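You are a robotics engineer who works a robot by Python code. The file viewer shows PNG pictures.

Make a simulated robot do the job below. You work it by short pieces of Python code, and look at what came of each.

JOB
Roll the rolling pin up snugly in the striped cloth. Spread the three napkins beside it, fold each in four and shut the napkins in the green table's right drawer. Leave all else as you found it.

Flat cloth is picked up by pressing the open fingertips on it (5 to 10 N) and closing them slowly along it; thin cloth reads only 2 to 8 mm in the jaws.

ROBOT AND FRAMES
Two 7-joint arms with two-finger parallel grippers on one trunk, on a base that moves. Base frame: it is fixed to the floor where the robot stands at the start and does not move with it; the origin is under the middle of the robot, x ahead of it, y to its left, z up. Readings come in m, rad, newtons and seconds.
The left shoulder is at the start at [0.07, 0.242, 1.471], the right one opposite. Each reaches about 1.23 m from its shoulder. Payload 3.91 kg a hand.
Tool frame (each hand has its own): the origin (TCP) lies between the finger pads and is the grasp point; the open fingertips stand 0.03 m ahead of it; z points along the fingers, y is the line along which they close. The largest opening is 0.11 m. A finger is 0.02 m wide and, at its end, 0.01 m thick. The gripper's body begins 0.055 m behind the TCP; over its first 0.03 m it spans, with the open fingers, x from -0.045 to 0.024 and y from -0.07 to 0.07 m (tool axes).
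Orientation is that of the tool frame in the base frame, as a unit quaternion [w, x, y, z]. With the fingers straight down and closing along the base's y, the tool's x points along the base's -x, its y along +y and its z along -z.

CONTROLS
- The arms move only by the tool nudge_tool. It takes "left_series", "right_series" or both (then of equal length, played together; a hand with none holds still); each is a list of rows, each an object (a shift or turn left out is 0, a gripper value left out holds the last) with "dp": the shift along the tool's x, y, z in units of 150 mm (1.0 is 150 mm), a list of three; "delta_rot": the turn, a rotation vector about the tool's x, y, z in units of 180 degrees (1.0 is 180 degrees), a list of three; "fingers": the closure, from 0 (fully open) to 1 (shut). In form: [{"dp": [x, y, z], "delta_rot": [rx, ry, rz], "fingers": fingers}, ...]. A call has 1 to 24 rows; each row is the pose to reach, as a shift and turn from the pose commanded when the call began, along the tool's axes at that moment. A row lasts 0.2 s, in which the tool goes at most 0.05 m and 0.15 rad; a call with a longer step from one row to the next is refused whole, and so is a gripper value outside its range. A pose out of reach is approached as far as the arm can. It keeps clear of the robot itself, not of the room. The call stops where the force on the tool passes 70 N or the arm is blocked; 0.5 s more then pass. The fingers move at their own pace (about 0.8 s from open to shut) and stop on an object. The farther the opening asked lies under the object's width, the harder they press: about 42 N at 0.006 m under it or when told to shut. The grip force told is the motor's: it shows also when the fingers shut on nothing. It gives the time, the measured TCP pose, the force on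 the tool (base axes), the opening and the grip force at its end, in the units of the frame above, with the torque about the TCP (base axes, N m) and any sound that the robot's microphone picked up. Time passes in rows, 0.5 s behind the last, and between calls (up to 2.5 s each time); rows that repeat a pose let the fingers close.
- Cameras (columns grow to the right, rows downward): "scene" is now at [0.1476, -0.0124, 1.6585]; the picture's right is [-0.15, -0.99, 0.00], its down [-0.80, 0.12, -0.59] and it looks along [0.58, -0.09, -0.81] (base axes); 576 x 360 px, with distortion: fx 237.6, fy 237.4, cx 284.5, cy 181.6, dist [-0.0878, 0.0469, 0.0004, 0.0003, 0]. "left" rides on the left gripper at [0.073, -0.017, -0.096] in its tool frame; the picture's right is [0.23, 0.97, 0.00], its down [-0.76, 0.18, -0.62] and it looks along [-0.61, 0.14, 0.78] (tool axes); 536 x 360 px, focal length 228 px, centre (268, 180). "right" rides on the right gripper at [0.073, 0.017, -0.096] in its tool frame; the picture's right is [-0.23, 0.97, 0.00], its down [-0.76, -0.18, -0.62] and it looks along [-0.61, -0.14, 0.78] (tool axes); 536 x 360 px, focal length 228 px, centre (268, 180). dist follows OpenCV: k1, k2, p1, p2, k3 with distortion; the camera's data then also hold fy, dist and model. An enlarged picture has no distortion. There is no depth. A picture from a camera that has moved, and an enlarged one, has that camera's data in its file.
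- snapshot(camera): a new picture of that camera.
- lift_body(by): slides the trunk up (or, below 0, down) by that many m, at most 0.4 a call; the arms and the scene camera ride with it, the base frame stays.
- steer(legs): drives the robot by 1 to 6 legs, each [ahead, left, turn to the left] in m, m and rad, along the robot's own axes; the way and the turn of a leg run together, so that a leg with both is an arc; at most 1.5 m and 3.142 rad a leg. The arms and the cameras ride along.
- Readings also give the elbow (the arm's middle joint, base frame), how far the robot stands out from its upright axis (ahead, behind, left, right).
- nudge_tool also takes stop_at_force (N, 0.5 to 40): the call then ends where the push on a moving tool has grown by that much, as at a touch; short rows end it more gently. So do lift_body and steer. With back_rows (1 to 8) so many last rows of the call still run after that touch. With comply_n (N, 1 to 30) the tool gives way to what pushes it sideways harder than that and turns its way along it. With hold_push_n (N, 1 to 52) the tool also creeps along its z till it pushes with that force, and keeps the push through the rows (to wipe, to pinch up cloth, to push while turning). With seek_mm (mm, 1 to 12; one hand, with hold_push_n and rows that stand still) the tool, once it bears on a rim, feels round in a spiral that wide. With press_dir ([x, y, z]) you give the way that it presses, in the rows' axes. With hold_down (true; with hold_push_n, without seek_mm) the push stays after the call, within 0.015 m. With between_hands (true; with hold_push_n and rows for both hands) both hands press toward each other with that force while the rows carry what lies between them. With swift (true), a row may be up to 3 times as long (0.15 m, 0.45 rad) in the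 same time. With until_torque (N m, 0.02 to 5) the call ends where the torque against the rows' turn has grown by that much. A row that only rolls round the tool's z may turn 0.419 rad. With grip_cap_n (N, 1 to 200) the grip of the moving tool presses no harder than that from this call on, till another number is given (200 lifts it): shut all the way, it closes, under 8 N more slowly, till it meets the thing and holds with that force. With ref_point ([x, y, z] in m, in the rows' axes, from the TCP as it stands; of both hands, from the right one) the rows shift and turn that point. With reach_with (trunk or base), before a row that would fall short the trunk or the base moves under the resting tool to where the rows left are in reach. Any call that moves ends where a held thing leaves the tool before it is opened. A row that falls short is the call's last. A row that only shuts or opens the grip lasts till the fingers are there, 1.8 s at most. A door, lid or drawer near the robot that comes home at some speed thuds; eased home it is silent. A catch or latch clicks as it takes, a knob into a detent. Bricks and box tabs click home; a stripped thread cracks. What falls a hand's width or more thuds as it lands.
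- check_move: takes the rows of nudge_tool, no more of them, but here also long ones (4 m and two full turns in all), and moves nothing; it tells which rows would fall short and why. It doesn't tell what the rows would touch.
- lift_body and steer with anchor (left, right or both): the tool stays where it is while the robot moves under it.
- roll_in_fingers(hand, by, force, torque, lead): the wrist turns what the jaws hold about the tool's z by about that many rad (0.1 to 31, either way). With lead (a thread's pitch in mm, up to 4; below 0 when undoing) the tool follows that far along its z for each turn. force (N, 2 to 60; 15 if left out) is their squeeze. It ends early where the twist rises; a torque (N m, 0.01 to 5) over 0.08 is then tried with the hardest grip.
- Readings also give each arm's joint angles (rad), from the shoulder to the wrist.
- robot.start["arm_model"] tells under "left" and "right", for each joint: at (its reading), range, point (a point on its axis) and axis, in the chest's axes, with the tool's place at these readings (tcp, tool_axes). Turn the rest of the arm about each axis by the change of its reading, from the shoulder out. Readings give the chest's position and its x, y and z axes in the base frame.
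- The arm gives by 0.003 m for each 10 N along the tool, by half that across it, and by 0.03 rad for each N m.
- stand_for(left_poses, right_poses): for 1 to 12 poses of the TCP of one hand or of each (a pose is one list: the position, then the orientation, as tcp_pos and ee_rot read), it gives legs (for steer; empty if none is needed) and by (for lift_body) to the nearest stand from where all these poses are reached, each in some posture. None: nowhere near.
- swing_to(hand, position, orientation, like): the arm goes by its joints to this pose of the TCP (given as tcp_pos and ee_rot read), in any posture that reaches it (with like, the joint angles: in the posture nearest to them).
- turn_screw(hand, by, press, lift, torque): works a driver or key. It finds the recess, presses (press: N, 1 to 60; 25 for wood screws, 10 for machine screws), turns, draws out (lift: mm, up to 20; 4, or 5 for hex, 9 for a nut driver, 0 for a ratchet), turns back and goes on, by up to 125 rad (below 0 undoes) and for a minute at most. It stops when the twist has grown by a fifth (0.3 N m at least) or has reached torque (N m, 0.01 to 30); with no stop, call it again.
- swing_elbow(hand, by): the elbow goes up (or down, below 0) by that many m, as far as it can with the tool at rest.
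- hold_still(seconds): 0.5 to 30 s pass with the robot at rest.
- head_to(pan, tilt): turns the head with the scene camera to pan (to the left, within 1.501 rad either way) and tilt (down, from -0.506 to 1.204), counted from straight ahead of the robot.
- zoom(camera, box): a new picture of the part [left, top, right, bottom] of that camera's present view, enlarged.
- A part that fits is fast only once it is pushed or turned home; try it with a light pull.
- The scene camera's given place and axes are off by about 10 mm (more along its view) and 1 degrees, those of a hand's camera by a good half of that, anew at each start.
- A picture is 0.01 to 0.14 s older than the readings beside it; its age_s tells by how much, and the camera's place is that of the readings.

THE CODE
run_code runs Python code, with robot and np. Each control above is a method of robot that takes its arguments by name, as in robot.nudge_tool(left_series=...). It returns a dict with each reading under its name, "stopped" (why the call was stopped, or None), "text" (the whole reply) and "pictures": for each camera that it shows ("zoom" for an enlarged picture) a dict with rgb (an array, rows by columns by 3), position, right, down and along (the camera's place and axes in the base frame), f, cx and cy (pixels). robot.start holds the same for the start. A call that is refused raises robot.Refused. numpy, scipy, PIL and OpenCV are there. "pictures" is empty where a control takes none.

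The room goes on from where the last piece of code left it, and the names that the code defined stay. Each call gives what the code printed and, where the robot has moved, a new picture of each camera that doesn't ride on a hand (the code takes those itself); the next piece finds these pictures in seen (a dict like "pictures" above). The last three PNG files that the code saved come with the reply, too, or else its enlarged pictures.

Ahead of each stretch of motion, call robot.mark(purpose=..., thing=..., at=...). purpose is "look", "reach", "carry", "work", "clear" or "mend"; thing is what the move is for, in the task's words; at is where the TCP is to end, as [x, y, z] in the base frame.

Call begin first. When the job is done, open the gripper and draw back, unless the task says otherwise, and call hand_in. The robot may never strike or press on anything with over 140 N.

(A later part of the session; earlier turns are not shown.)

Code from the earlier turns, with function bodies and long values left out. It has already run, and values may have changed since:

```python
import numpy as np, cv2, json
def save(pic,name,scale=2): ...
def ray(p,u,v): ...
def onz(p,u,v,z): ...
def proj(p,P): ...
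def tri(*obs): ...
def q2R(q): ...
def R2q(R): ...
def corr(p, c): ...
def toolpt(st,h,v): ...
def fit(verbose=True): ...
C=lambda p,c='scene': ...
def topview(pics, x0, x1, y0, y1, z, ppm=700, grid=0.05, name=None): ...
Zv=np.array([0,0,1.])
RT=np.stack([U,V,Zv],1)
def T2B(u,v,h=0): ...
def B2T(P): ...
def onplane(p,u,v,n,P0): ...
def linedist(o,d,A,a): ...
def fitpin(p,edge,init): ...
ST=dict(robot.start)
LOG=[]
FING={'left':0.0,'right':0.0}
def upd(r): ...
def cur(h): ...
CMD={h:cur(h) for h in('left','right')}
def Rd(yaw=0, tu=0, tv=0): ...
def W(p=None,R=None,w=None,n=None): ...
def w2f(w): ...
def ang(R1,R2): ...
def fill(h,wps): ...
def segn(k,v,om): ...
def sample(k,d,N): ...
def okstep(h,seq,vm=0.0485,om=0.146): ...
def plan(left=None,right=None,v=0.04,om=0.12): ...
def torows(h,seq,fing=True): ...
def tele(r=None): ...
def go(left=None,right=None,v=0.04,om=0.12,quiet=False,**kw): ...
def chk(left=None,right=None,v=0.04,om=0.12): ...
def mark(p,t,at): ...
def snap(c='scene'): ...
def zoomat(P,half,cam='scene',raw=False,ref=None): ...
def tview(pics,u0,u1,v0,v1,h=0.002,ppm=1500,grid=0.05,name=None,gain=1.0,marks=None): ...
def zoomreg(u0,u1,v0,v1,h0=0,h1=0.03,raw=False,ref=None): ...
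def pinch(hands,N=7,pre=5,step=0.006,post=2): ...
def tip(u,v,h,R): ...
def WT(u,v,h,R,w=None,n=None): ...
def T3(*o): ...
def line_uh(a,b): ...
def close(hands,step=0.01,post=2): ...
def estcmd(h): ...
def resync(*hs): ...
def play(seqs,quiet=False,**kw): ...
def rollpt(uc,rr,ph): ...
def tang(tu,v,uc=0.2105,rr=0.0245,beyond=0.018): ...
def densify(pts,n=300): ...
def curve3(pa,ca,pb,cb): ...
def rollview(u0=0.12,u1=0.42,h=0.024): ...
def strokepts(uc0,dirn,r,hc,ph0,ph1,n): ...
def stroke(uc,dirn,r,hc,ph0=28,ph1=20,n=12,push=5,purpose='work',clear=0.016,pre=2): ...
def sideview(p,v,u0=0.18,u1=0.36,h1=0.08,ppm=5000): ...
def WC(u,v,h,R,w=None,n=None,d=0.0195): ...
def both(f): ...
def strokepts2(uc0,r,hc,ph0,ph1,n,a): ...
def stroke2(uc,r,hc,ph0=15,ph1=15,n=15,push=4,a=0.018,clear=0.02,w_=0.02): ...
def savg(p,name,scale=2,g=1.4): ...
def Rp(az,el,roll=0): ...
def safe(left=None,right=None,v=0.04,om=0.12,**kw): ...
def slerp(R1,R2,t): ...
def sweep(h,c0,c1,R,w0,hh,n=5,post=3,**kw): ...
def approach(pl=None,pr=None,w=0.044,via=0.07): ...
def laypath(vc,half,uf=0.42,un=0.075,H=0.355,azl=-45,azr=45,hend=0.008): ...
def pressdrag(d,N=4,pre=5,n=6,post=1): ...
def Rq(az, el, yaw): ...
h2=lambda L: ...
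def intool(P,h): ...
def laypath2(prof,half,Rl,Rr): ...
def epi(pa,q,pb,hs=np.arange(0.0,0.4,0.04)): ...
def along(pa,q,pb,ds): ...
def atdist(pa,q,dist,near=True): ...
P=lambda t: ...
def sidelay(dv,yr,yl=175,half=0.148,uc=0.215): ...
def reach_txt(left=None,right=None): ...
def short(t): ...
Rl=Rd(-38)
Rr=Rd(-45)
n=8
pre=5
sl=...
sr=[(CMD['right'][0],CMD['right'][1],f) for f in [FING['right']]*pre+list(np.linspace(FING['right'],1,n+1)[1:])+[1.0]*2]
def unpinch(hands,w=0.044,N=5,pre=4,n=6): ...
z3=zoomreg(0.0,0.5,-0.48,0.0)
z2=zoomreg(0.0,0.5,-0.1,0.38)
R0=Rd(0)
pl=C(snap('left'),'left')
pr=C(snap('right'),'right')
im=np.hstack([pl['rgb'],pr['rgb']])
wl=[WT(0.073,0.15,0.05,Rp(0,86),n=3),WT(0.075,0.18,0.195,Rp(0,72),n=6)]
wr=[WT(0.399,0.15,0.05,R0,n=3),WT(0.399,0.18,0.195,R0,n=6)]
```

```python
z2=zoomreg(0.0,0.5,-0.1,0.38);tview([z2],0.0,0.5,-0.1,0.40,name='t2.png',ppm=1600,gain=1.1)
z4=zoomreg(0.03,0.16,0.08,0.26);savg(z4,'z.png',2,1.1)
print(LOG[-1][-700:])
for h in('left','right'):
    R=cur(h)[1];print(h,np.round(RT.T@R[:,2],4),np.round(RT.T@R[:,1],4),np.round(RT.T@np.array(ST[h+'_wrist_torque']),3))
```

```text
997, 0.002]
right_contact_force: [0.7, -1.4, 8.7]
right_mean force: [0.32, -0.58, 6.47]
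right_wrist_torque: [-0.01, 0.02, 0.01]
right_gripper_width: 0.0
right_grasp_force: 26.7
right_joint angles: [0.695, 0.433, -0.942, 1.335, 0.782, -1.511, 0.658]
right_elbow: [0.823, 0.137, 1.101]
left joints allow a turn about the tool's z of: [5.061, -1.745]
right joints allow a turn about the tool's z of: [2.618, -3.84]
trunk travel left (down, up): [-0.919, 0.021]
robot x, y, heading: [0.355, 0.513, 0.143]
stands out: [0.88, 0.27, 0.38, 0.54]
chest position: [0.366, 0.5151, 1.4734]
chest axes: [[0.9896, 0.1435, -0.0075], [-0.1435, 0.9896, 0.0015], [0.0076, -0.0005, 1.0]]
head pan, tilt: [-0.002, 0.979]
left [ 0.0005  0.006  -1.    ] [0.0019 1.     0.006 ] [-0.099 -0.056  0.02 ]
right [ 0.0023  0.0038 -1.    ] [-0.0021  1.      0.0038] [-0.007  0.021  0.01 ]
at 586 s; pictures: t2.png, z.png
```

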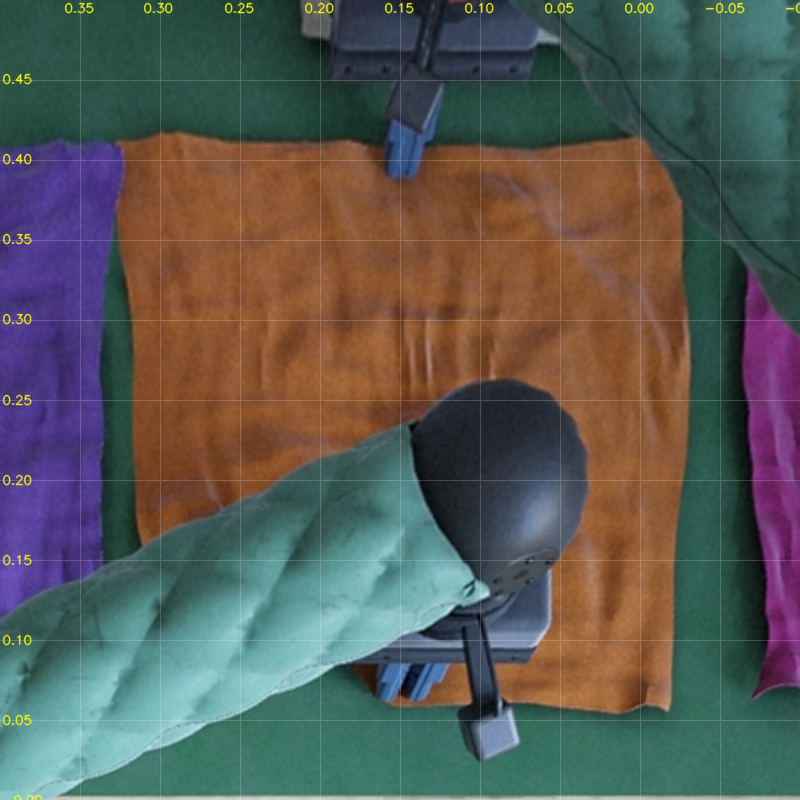

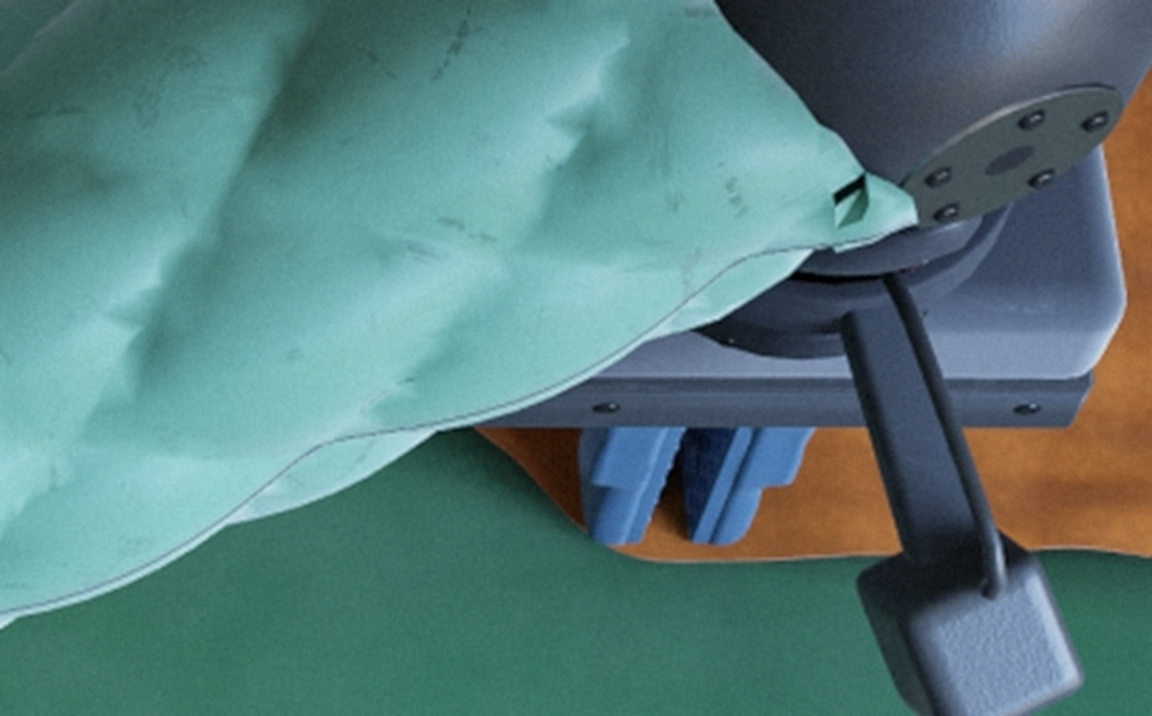

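```python
resync()
mark('mend','orange napkin',tip(0.075,0.148,0.0,R0))
r=safe(left=[WT(0.072,0.148,0.018,R0,w=0.02,n=2),WT(0.075,0.148,0.024,R0,w=0.072,n=4),WT(0.075,0.148,0.005,R0,n=2.5)],right=[WT(0.399,0.149,0.018,R0,w=0.02,n=2),WT(0.396,0.149,0.024,R0,w=0.072,n=4),WT(0.396,0.149,0.005,R0,n=2.5)],quiet=True)
r=pinch(['left','right'],N=7,pre=5,step=0.0055)
pl=C(snap('left'),'left');pr=C(snap('right'),'right')
im=np.hstack([pl['rgb'],pr['rgb']]);savg({'rgb':im},'h.png',1.5,1.2)
z2=zoomreg(0.0,0.5,-0.1,0.38);tview([z2],0.0,0.5,-0.1,0.40,name='t2.png',ppm=1600,gain=1.1)
```

```text
l T [0.0755 0.1475 0.0317] F [-0.6 -1.9  6.8] w 0.0022 g 9.7 elb [-0.13  0.61  0.16] q [ 0.4   0.17 -1.13  1.76  0.44 -1.75  1.19]
  r T [0.396  0.1489 0.0318] F [-0.8 -1.4  6.3] w 0.0029 g 6.8 elb [-0.02 -0.13  0.28] q [ 0.69  0.43 -0.93  1.34  0.78 -1.52  0.66]
at 598 s; pictures: scene, h.png, t2.png
```

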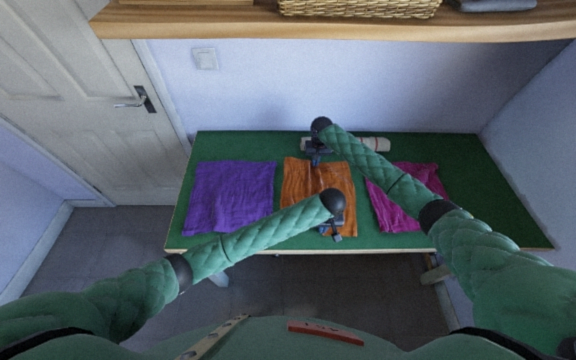

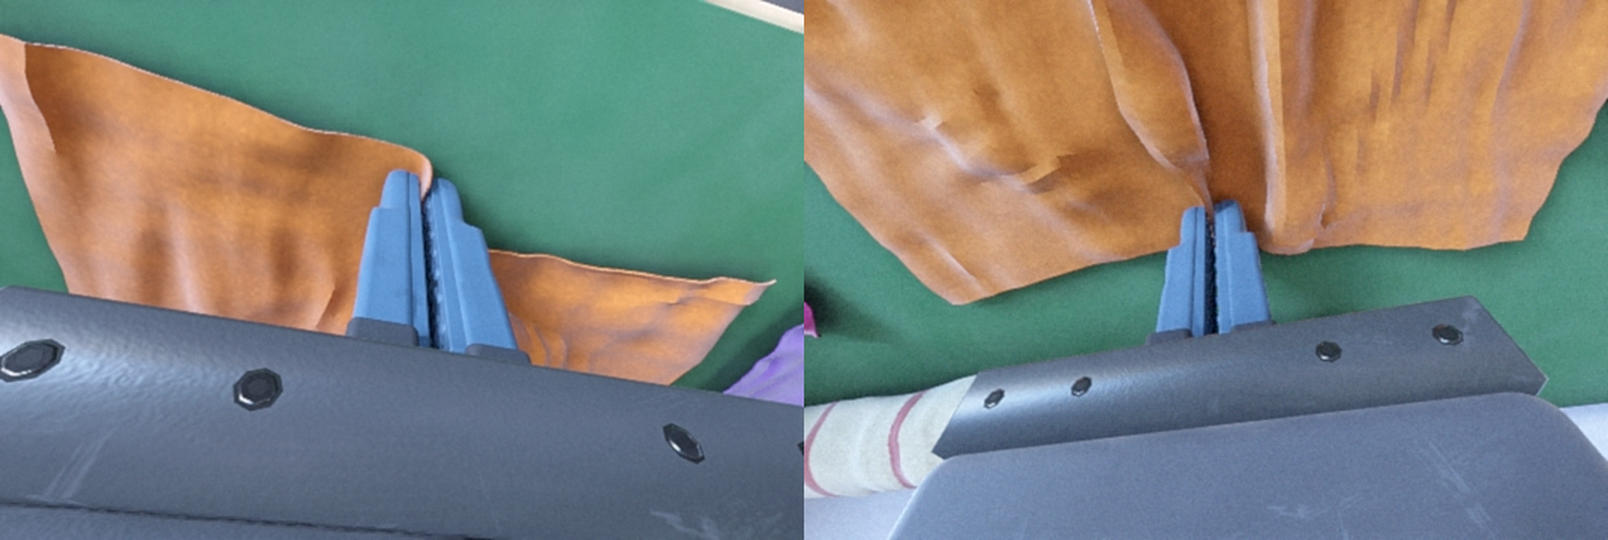

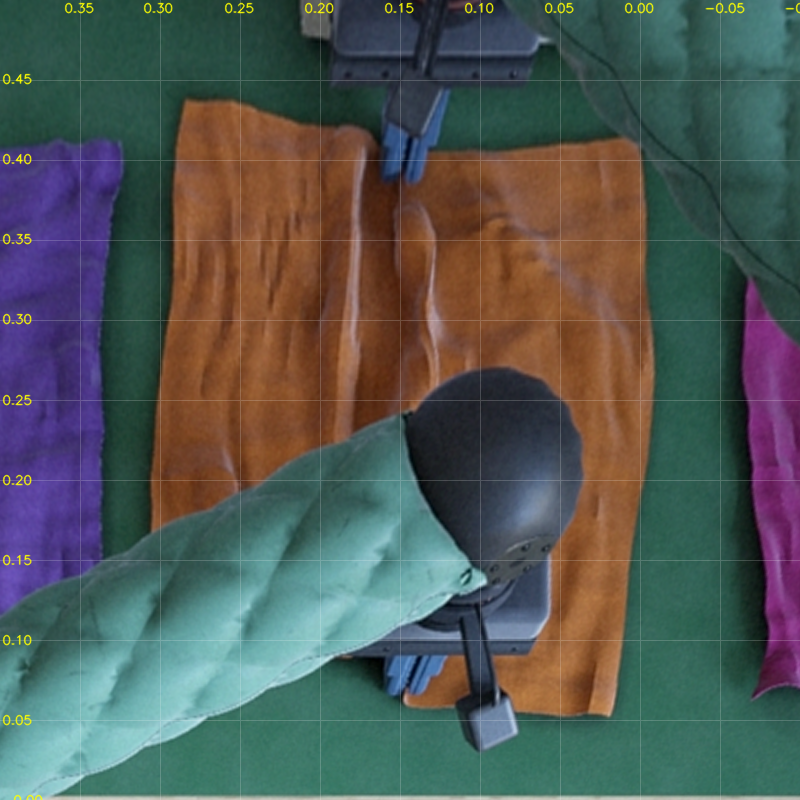

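```python
resync()
wl=[WT(0.076,0.149,0.05,Rp(0,86),n=3),WT(0.078,0.17,0.215,Rp(0,72),n=7)];wr=[WT(0.396,0.149,0.05,R0,n=3),WT(0.396,0.17,0.215,R0,n=7)]
mark('work','orange napkin',wl[-1]['p'])
r=safe(left=wl,right=wr)
pl=C(snap('left'),'left');pr=C(snap('right'),'right')
im=np.hstack([pl['rgb'],pr['rgb']]);savg({'rgb':im},'h.png',1.5,1.2)
zs=zoomreg(0.04,0.42,0.08,0.26,0,0.22);savg(zs,'z.png',2,1.1)
```

```text
l T [0.0677 0.1686 0.2434] F [-0.3  0.8  0.7] w 0.0022 g 9.7 elb [-0.03  0.63  0.23] q [ 0.63  0.2  -1.24  2.14  0.39 -2.02  1.41]
  r T [0.3961 0.17   0.2445] F [-0.1 -0.1 -0.2] w 0.0029 g 6.5 elb [ 0.02 -0.15  0.33] q [ 0.82  0.47 -0.86  1.6   0.89 -1.84  0.79]
at 601 s; pictures: scene, h.png, z.png
```

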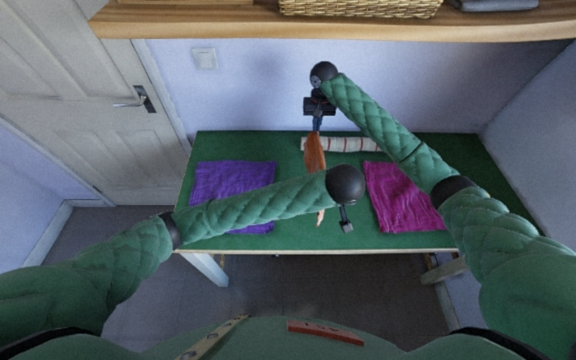

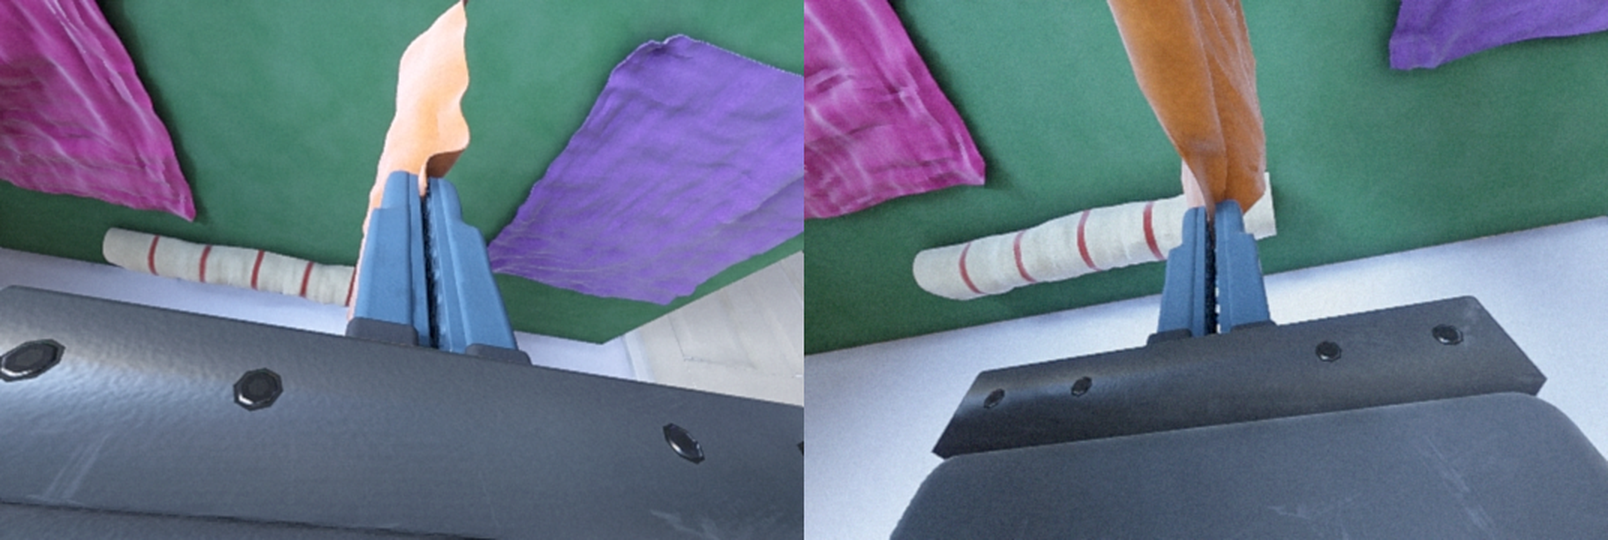

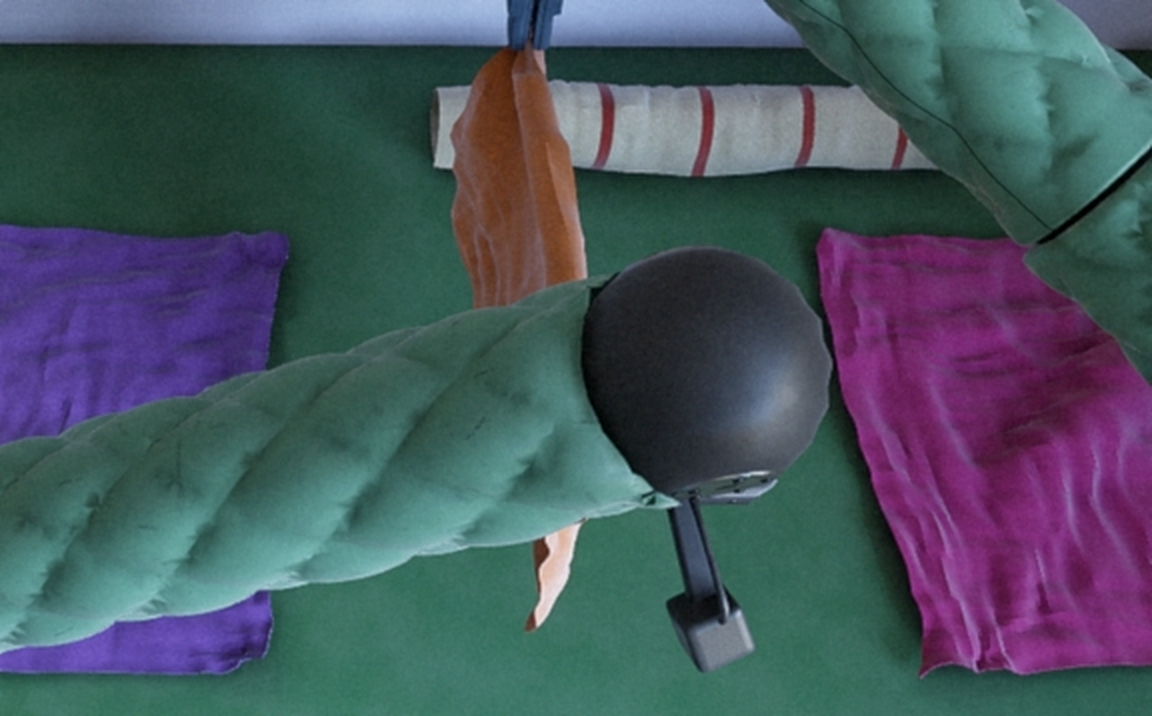

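```python
def Rl2(tu,tv): return Rd(0,tu,tv)
prof=[(0.19,0.18,0,3),(0.14,0.12,8,3),(0.075,0.06,18,3),(0.015,0.022,25,3),(-0.008,0.012,28,2)]
wl=[WT(0.078,v,h,Rd(0,18*min(1,h/0.18),tv),n=n) for v,h,tv,n in prof];wr=[WT(0.396,v,h,Rd(0,0,tv),n=n) for v,h,tv,n in prof]
mark('work','orange napkin',wl[-1]['p'])
r=safe(left=wl,right=wr)
pl=C(snap('left'),'left');pr=C(snap('right'),'right')
im=np.hstack([pl['rgb'],pr['rgb']]);savg({'rgb':im},'h.png',1.5,1.2)
z2=zoomreg(0.0,0.5,-0.1,0.3);tview([z2],0.0,0.5,-0.1,0.30,name='t2.png',ppm=1800,gain=1.1)
```

```text
l T [ 0.0782 -0.0204  0.0365] F [-0.4  1.3  0.7] w 0.0022 g 8.9 elb [0.02 0.39 0.3 ] q [ 0.82 -0.24 -1.64  1.22  0.79 -1.94  1.53]
  r T [ 0.395  -0.0221  0.0379] F [ 0.2  0.2 -0.3] w 0.0029 g 6.3 elb [-0.1  -0.22  0.28] q [ 0.54  0.6  -0.61  1.28  1.23 -1.37  0.23]
at 604 s; pictures: scene, h.png, t2.png
```

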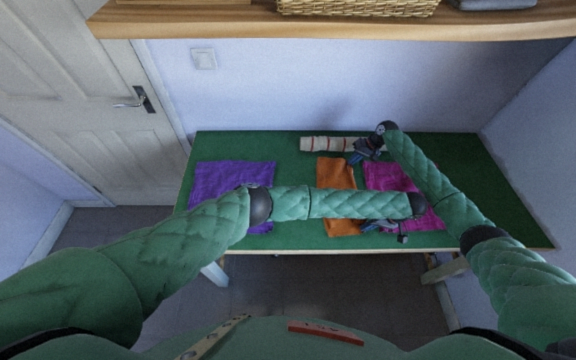

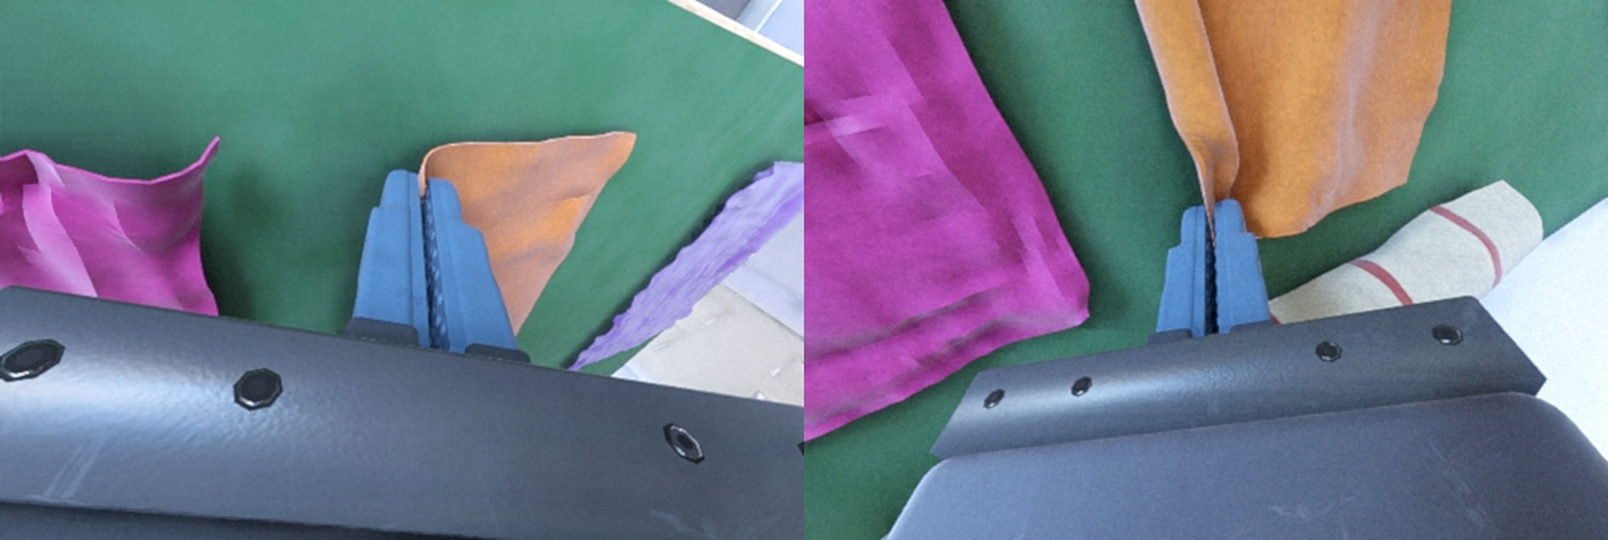

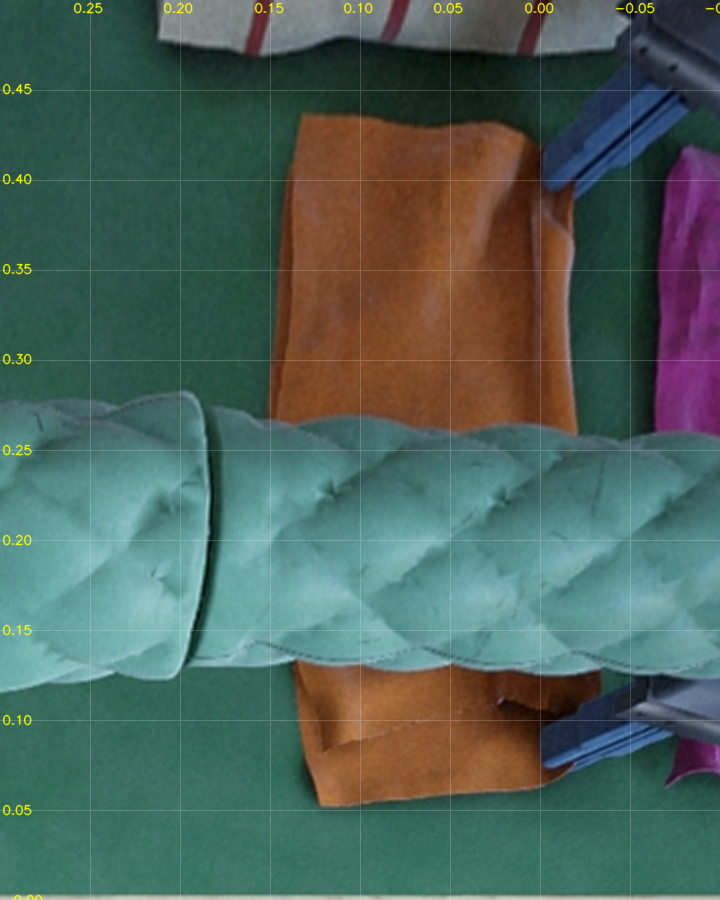

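```python
Rt=Rd(0,0,28)
wl=[WT(0.078,-0.008,0.014,Rt,w=0.012,n=1.5),WT(0.078,-0.010,0.02,Rt,w=0.034,n=2),WT(0.075,-0.025,0.06,Rd(0,0,22),w=0.044,n=2.5),WT(0.05,0.06,0.085,Rd(0,10,0),n=5)]
wr=[WT(0.396,-0.008,0.014,Rt,w=0.012,n=1.5),WT(0.396,-0.010,0.02,Rt,w=0.034,n=2),WT(0.396,-0.025,0.06,Rd(0,0,22),w=0.044,n=2.5),WT(0.40,0.06,0.10,Rd(0,0,0),n=5)]
mark('clear','orange napkin',wl[-1]['p'])
r=safe(left=wl,right=wr)
pl=C(snap('left'),'left');pr=C(snap('right'),'right')
im=np.hstack([pl['rgb'],pr['rgb']]);savg({'rgb':im},'h.png',1.5,1.2)
z2=zoomreg(0.0,0.5,-0.1,0.3);tview([z2],0.0,0.5,-0.1,0.30,name='t2.png',ppm=1800,gain=1.1)
tview([pl],0.0,0.25,-0.1,0.25,name='t.png',ppm=2400,gain=1.0,h=0.006);
```

```text
l T [0.0451 0.0616 0.1151] F [-0.6  0.9  0.8] w 0.0443 g 0.1 elb [0.08 0.56 0.33] q [ 0.94  0.08 -1.7   1.83  0.74 -1.62  1.79]
  r T [0.3997 0.0622 0.1293] F [ 0.5 -0.3 -0.2] w 0.0436 g 0.1 elb [-0.03 -0.2   0.31] q [ 0.71  0.57 -0.85  1.5   0.86 -1.65  0.63]
at 607 s; pictures: scene, h.png, t2.png, t.png
```

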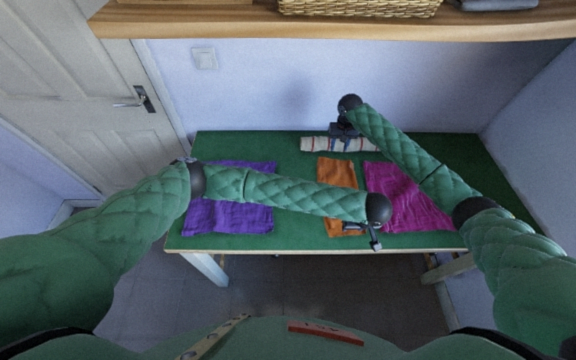

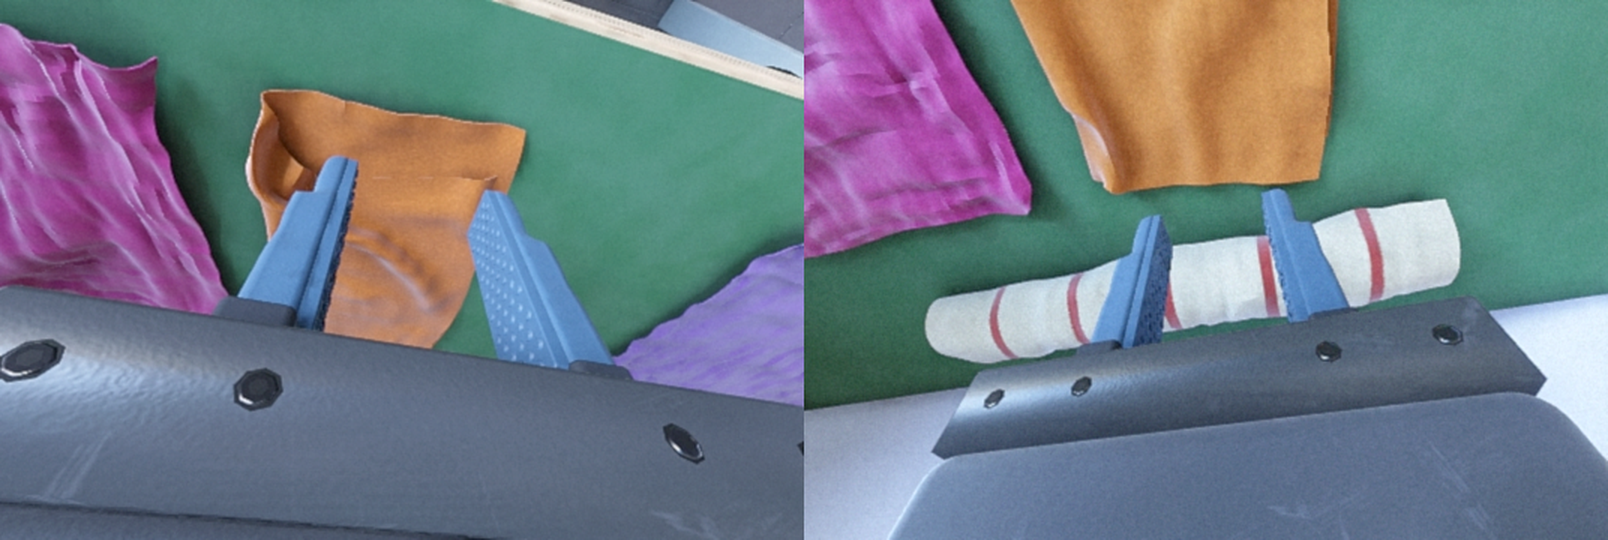

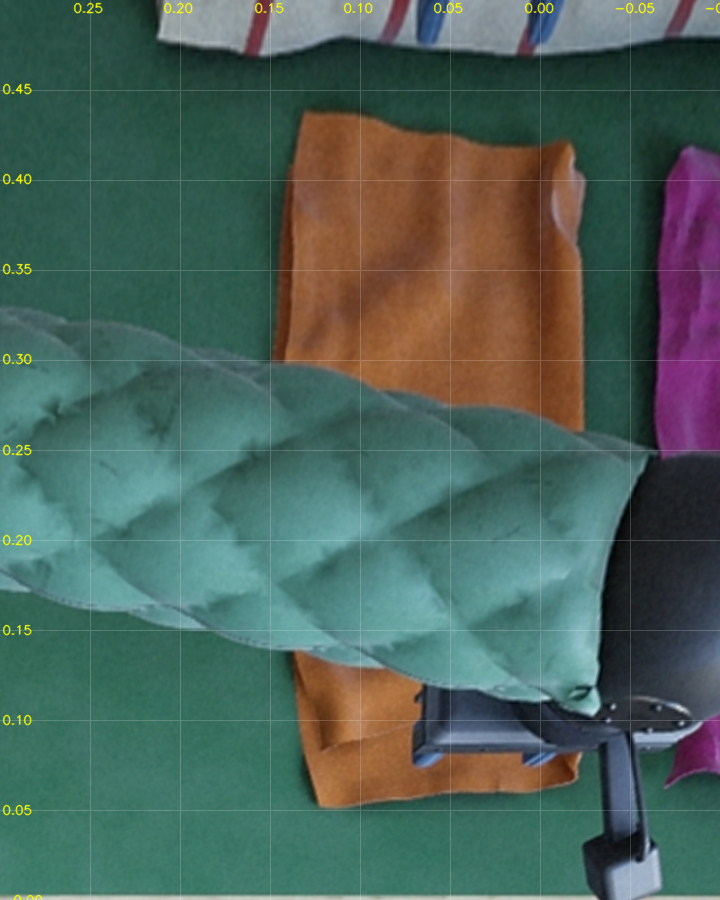

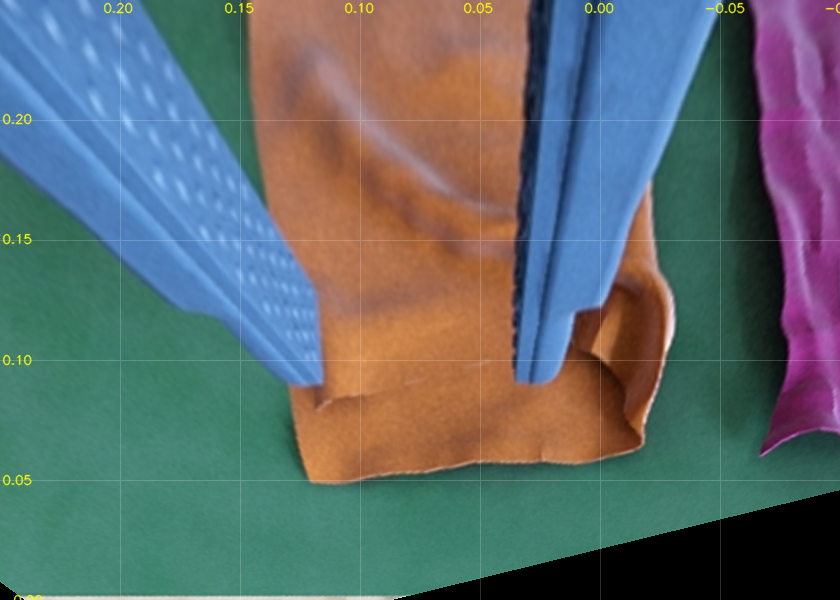

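```python
R=Rd(-33)
mark('mend','orange napkin',tip(0.102,0.104,0.003,R))
r=safe(left=[WT(0.095,0.10,0.045,Rd(-28),w=0.042,n=5),WT(0.102,0.104,0.022,R,n=2),WT(0.102,0.104,0.007,R,n=2)],quiet=True)
r=pinch(['left'],N=6,pre=4)
r=safe(left=[WT(0.100,0.104,0.03,R,n=3)])
pl=C(snap('left'),'left');savg(pl,'a.png',2,1.1)
z4=zoomreg(0.02,0.2,-0.04,0.18);savg(z4,'z.png',2,1.1)
```

```text
l T [0.1021 0.1023 0.0321] F [-1.6  1.7  8.1] w 0.0 g 32.5 elb [0.09 0.59 0.35] q [ 0.98  0.14 -1.77  1.65  0.94 -1.38  1.07]
  r T [0.3995 0.0613 0.1292] F [0.4 0.  0. ] w 0.0436 g 0.0 elb [-0.03 -0.2   0.31] q [ 0.71  0.57 -0.85  1.5   0.86 -1.65  0.63]
  l T [0.0996 0.1055 0.06  ] F [-0.4  0.8  1. ] w 0.0 g 33.1 elb [0.1  0.6  0.35] q [ 1.    0.16 -1.74  1.7   0.96 -1.41  1.08]
  r T [0.3997 0.0613 0.1292] F [0.4 0.2 0. ] w 0.0436 g 0.0 elb [-0.03 -0.2   0.31] q [ 0.71  0.57 -0.85  1.5   0.86 -1.65  0.63]
at 619 s; pictures: scene, a.png, z.png
```

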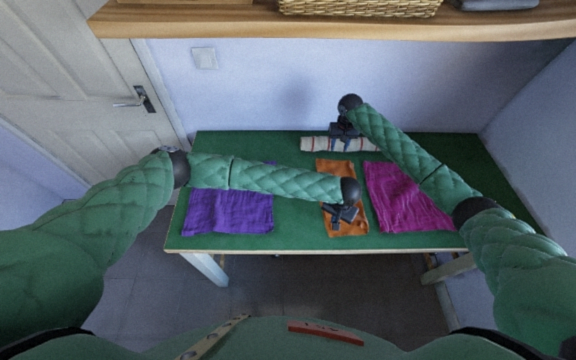

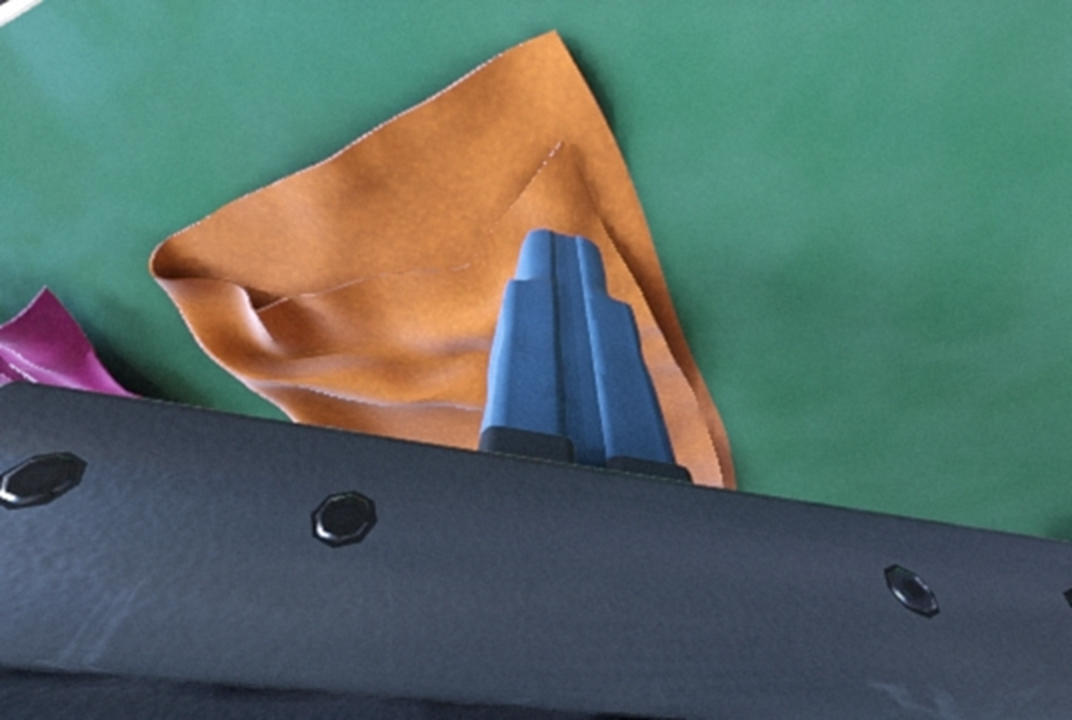

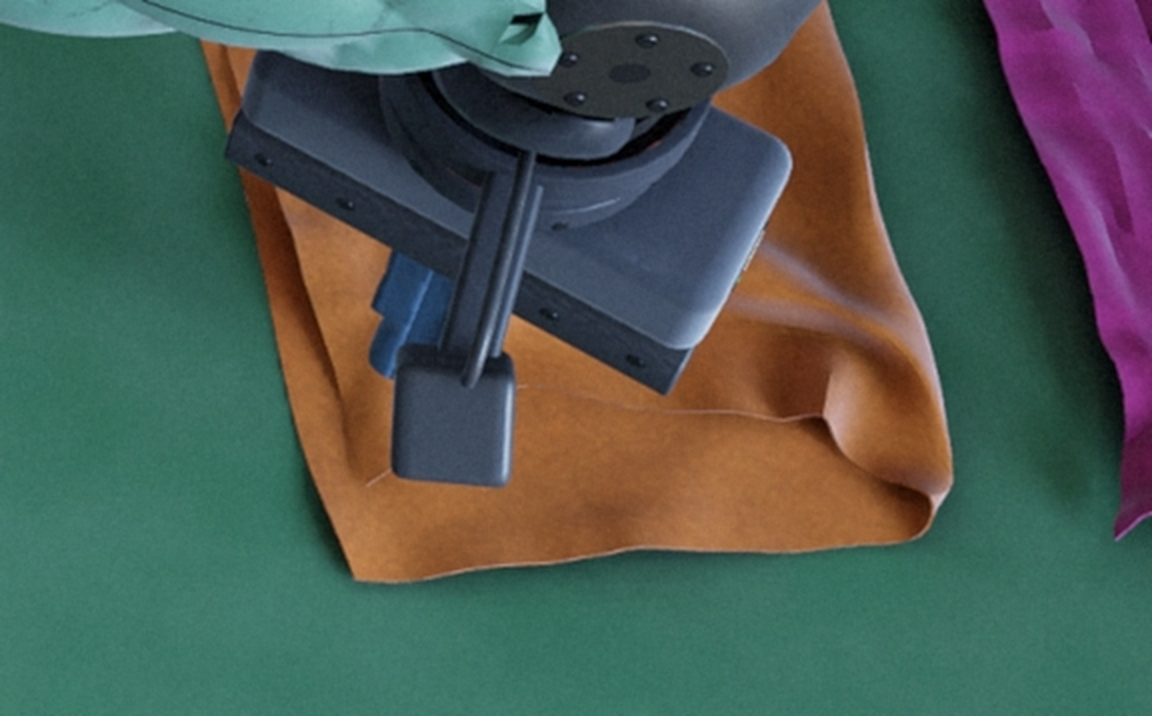

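```python
pr=C(snap('right'),'right')
z2=zoomreg(0.0,0.5,-0.1,0.3);tview([z2],0.0,0.5,-0.1,0.30,name='t2.png',ppm=1800,gain=1.1,h=0.005)
tview([pl],0.02,0.2,-0.06,0.2,name='t.png',ppm=3600,gain=1.0,h=0.005,grid=0.02)
tview([pr],0.25,0.48,-0.06,0.2,name='t3.png',ppm=3200,gain=1.0,h=0.005,grid=0.02);
```

```text
at 619 s; pictures: t2.png, t.png, t3.png
```

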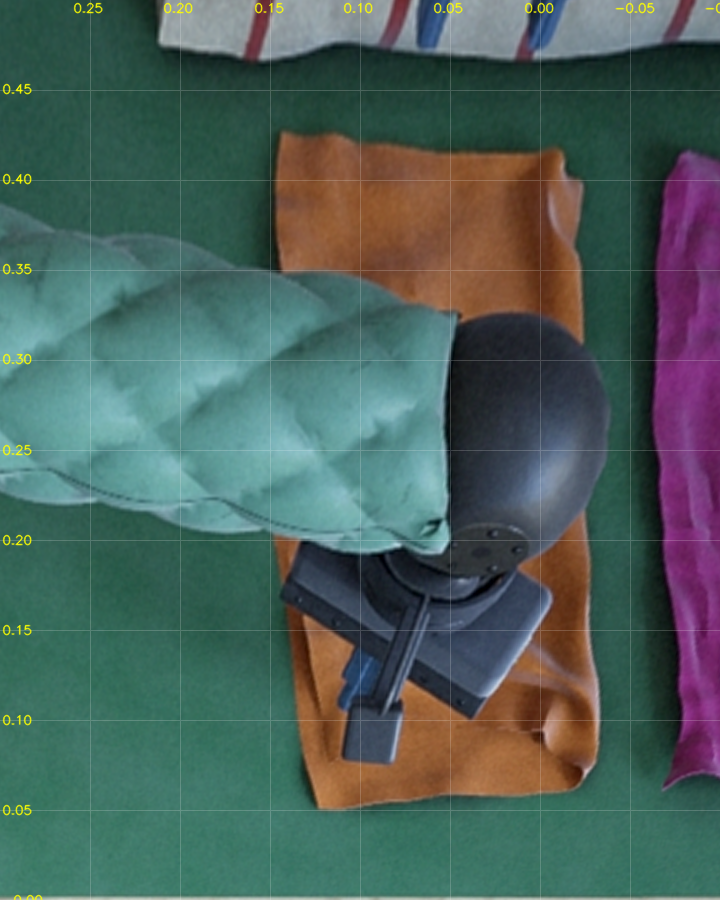

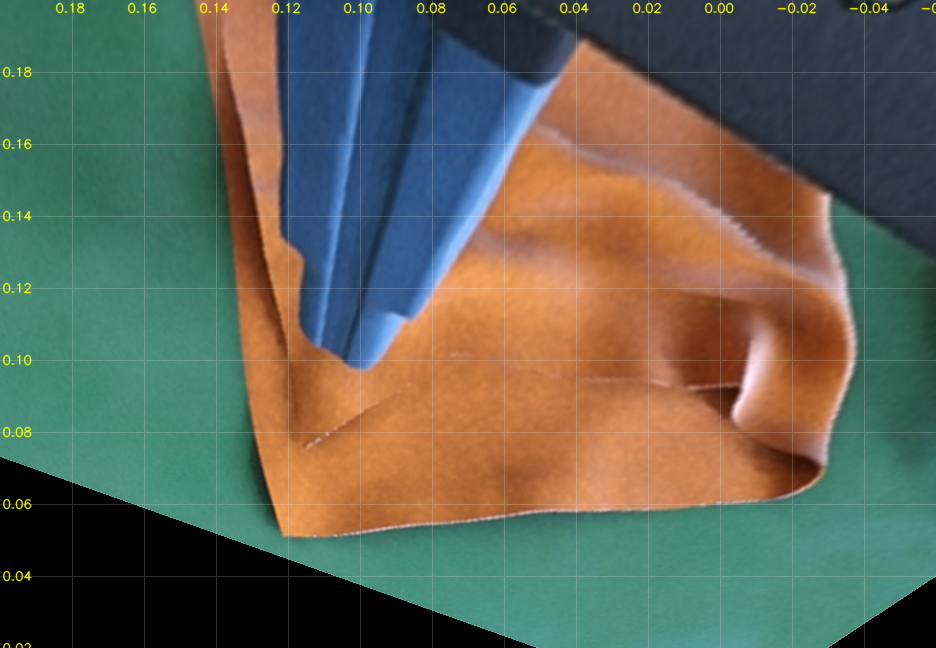

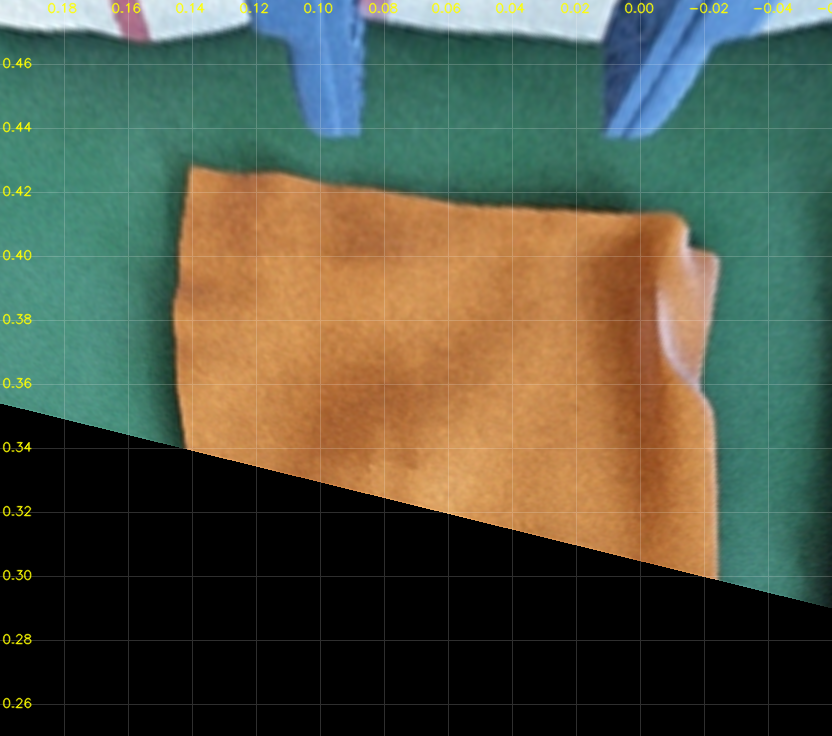

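```python
R=Rd(0)
r=safe(left=[WT(0.118,0.07,0.032,Rd(-8),w=0.04,n=4),WT(0.122,0.062,0.02,R,w=0.044,n=1.5),WT(0.122,0.062,0.007,R,n=2)],quiet=True)
mark('work','orange napkin',tip(0.087,0.068,0.003,R))
r=pressdrag({'left':(-0.035,0.007)},N=4,pre=4,n=7)
pl=C(snap('left'),'left');savg(pl,'a.png',2,1.1);pr=C(snap('right'),'right')
tview([pl],0.02,0.2,-0.06,0.2,name='t.png',ppm=3600,gain=1.0,h=0.005,grid=0.02)
tview([pr],0.25,0.48,-0.06,0.2,name='t3.png',ppm=3200,gain=1.0,h=0.005,grid=0.02);
```

```text
l T [0.0872 0.0682 0.0323] F [0.3 0.8 2.5] w 0.0436 g 0.0 elb [0.06 0.57 0.3 ] q [ 0.88  0.1  -1.66  1.62  0.86 -1.46  1.6 ]
  r T [0.3995 0.0611 0.1292] F [ 0.3  0.1 -0.1] w 0.0436 g 0.1 elb [-0.03 -0.2   0.31] q [ 0.71  0.57 -0.85  1.5   0.86 -1.65  0.63]
at 624 s; pictures: scene, a.png, t.png, t3.png
```

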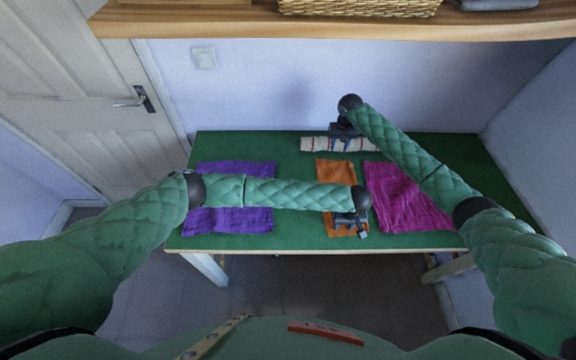

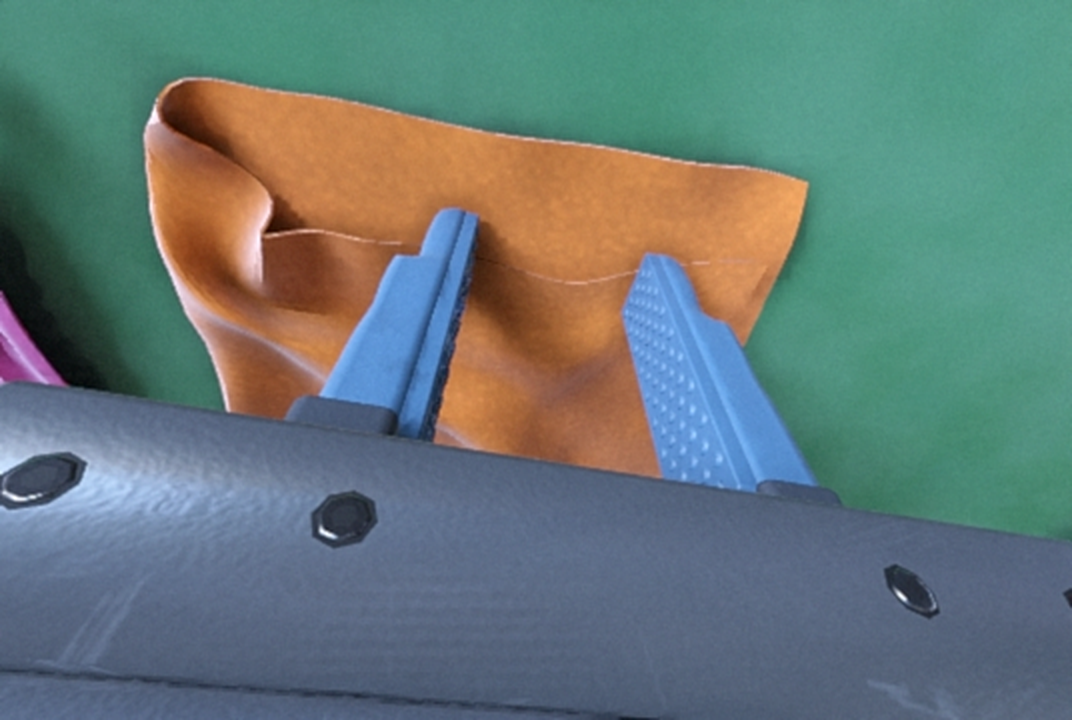

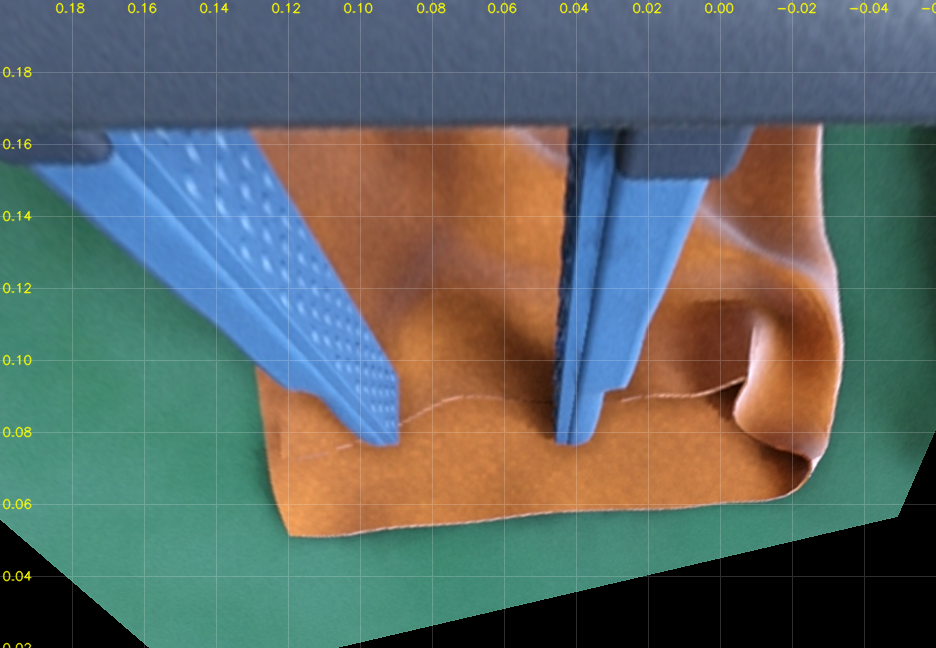

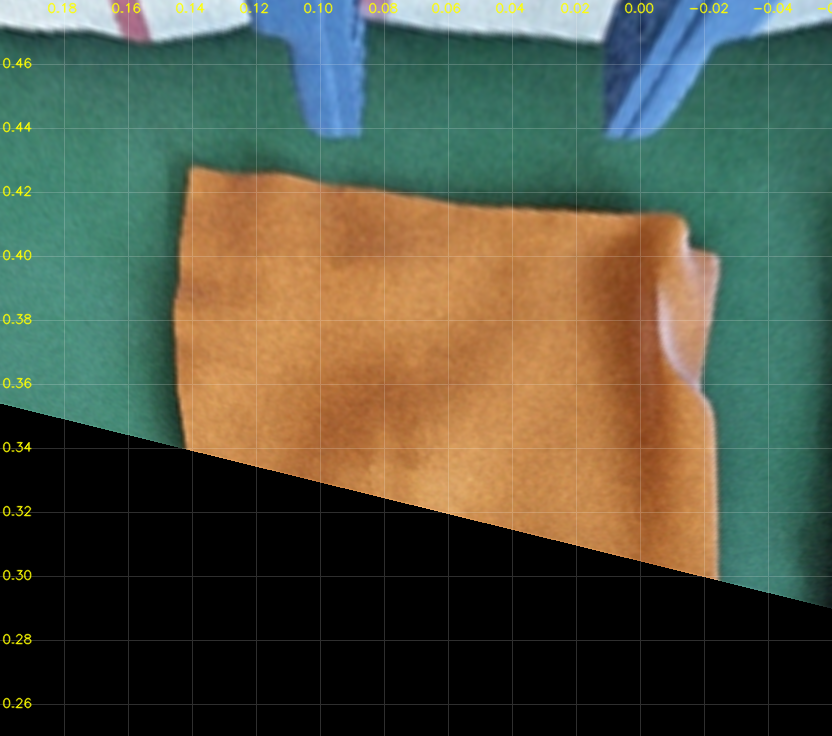

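```python
plA=pl
wl=[WT(0.087,0.07,0.035,Rd(0),n=2),WT(0.07,0.15,0.06,Rp(-42,72),w=0.056,n=6)]
wr=[WT(0.25,0.0,0.10,Rd(5),w=0.035,n=4),WT(0.085,-0.025,0.065,Rd(10),w=0.03,n=5)]
mark('reach','orange napkin',tip(0.075,-0.02,0.008,Rd(10)))
r=safe(left=wl,right=wr)
pl=C(snap('left'),'left');pr=C(snap('right'),'right')
savg(pl,'a.png',2,1.1);z1=C(robot.zoom(camera='right',box=[200,30,380,150])['pictures']['zoom'],'right');savg(z1,'b.png',2,1.1)
tview([pl],0.02,0.2,-0.06,0.2,name='t.png',ppm=3600,gain=1.0,h=0.005,grid=0.02);
```

```text
l T [0.062  0.1583 0.0881] F [-0.6  1.2  0.9] w 0.0558 g 0.1 elb [0.1  0.68 0.38] q [ 1.04  0.31 -1.86  1.98  0.62 -1.26  1.15]
  r T [ 0.0844 -0.0251  0.0963] F [ 0.3 -0.   0. ] w 0.0313 g 0.0 elb [-0.26 -0.38  0.37] q [ 0.25  1.03 -0.81  2.13  0.85 -1.46  0.7 ]
at 628 s; pictures: scene, a.png, b.png, t.png
```

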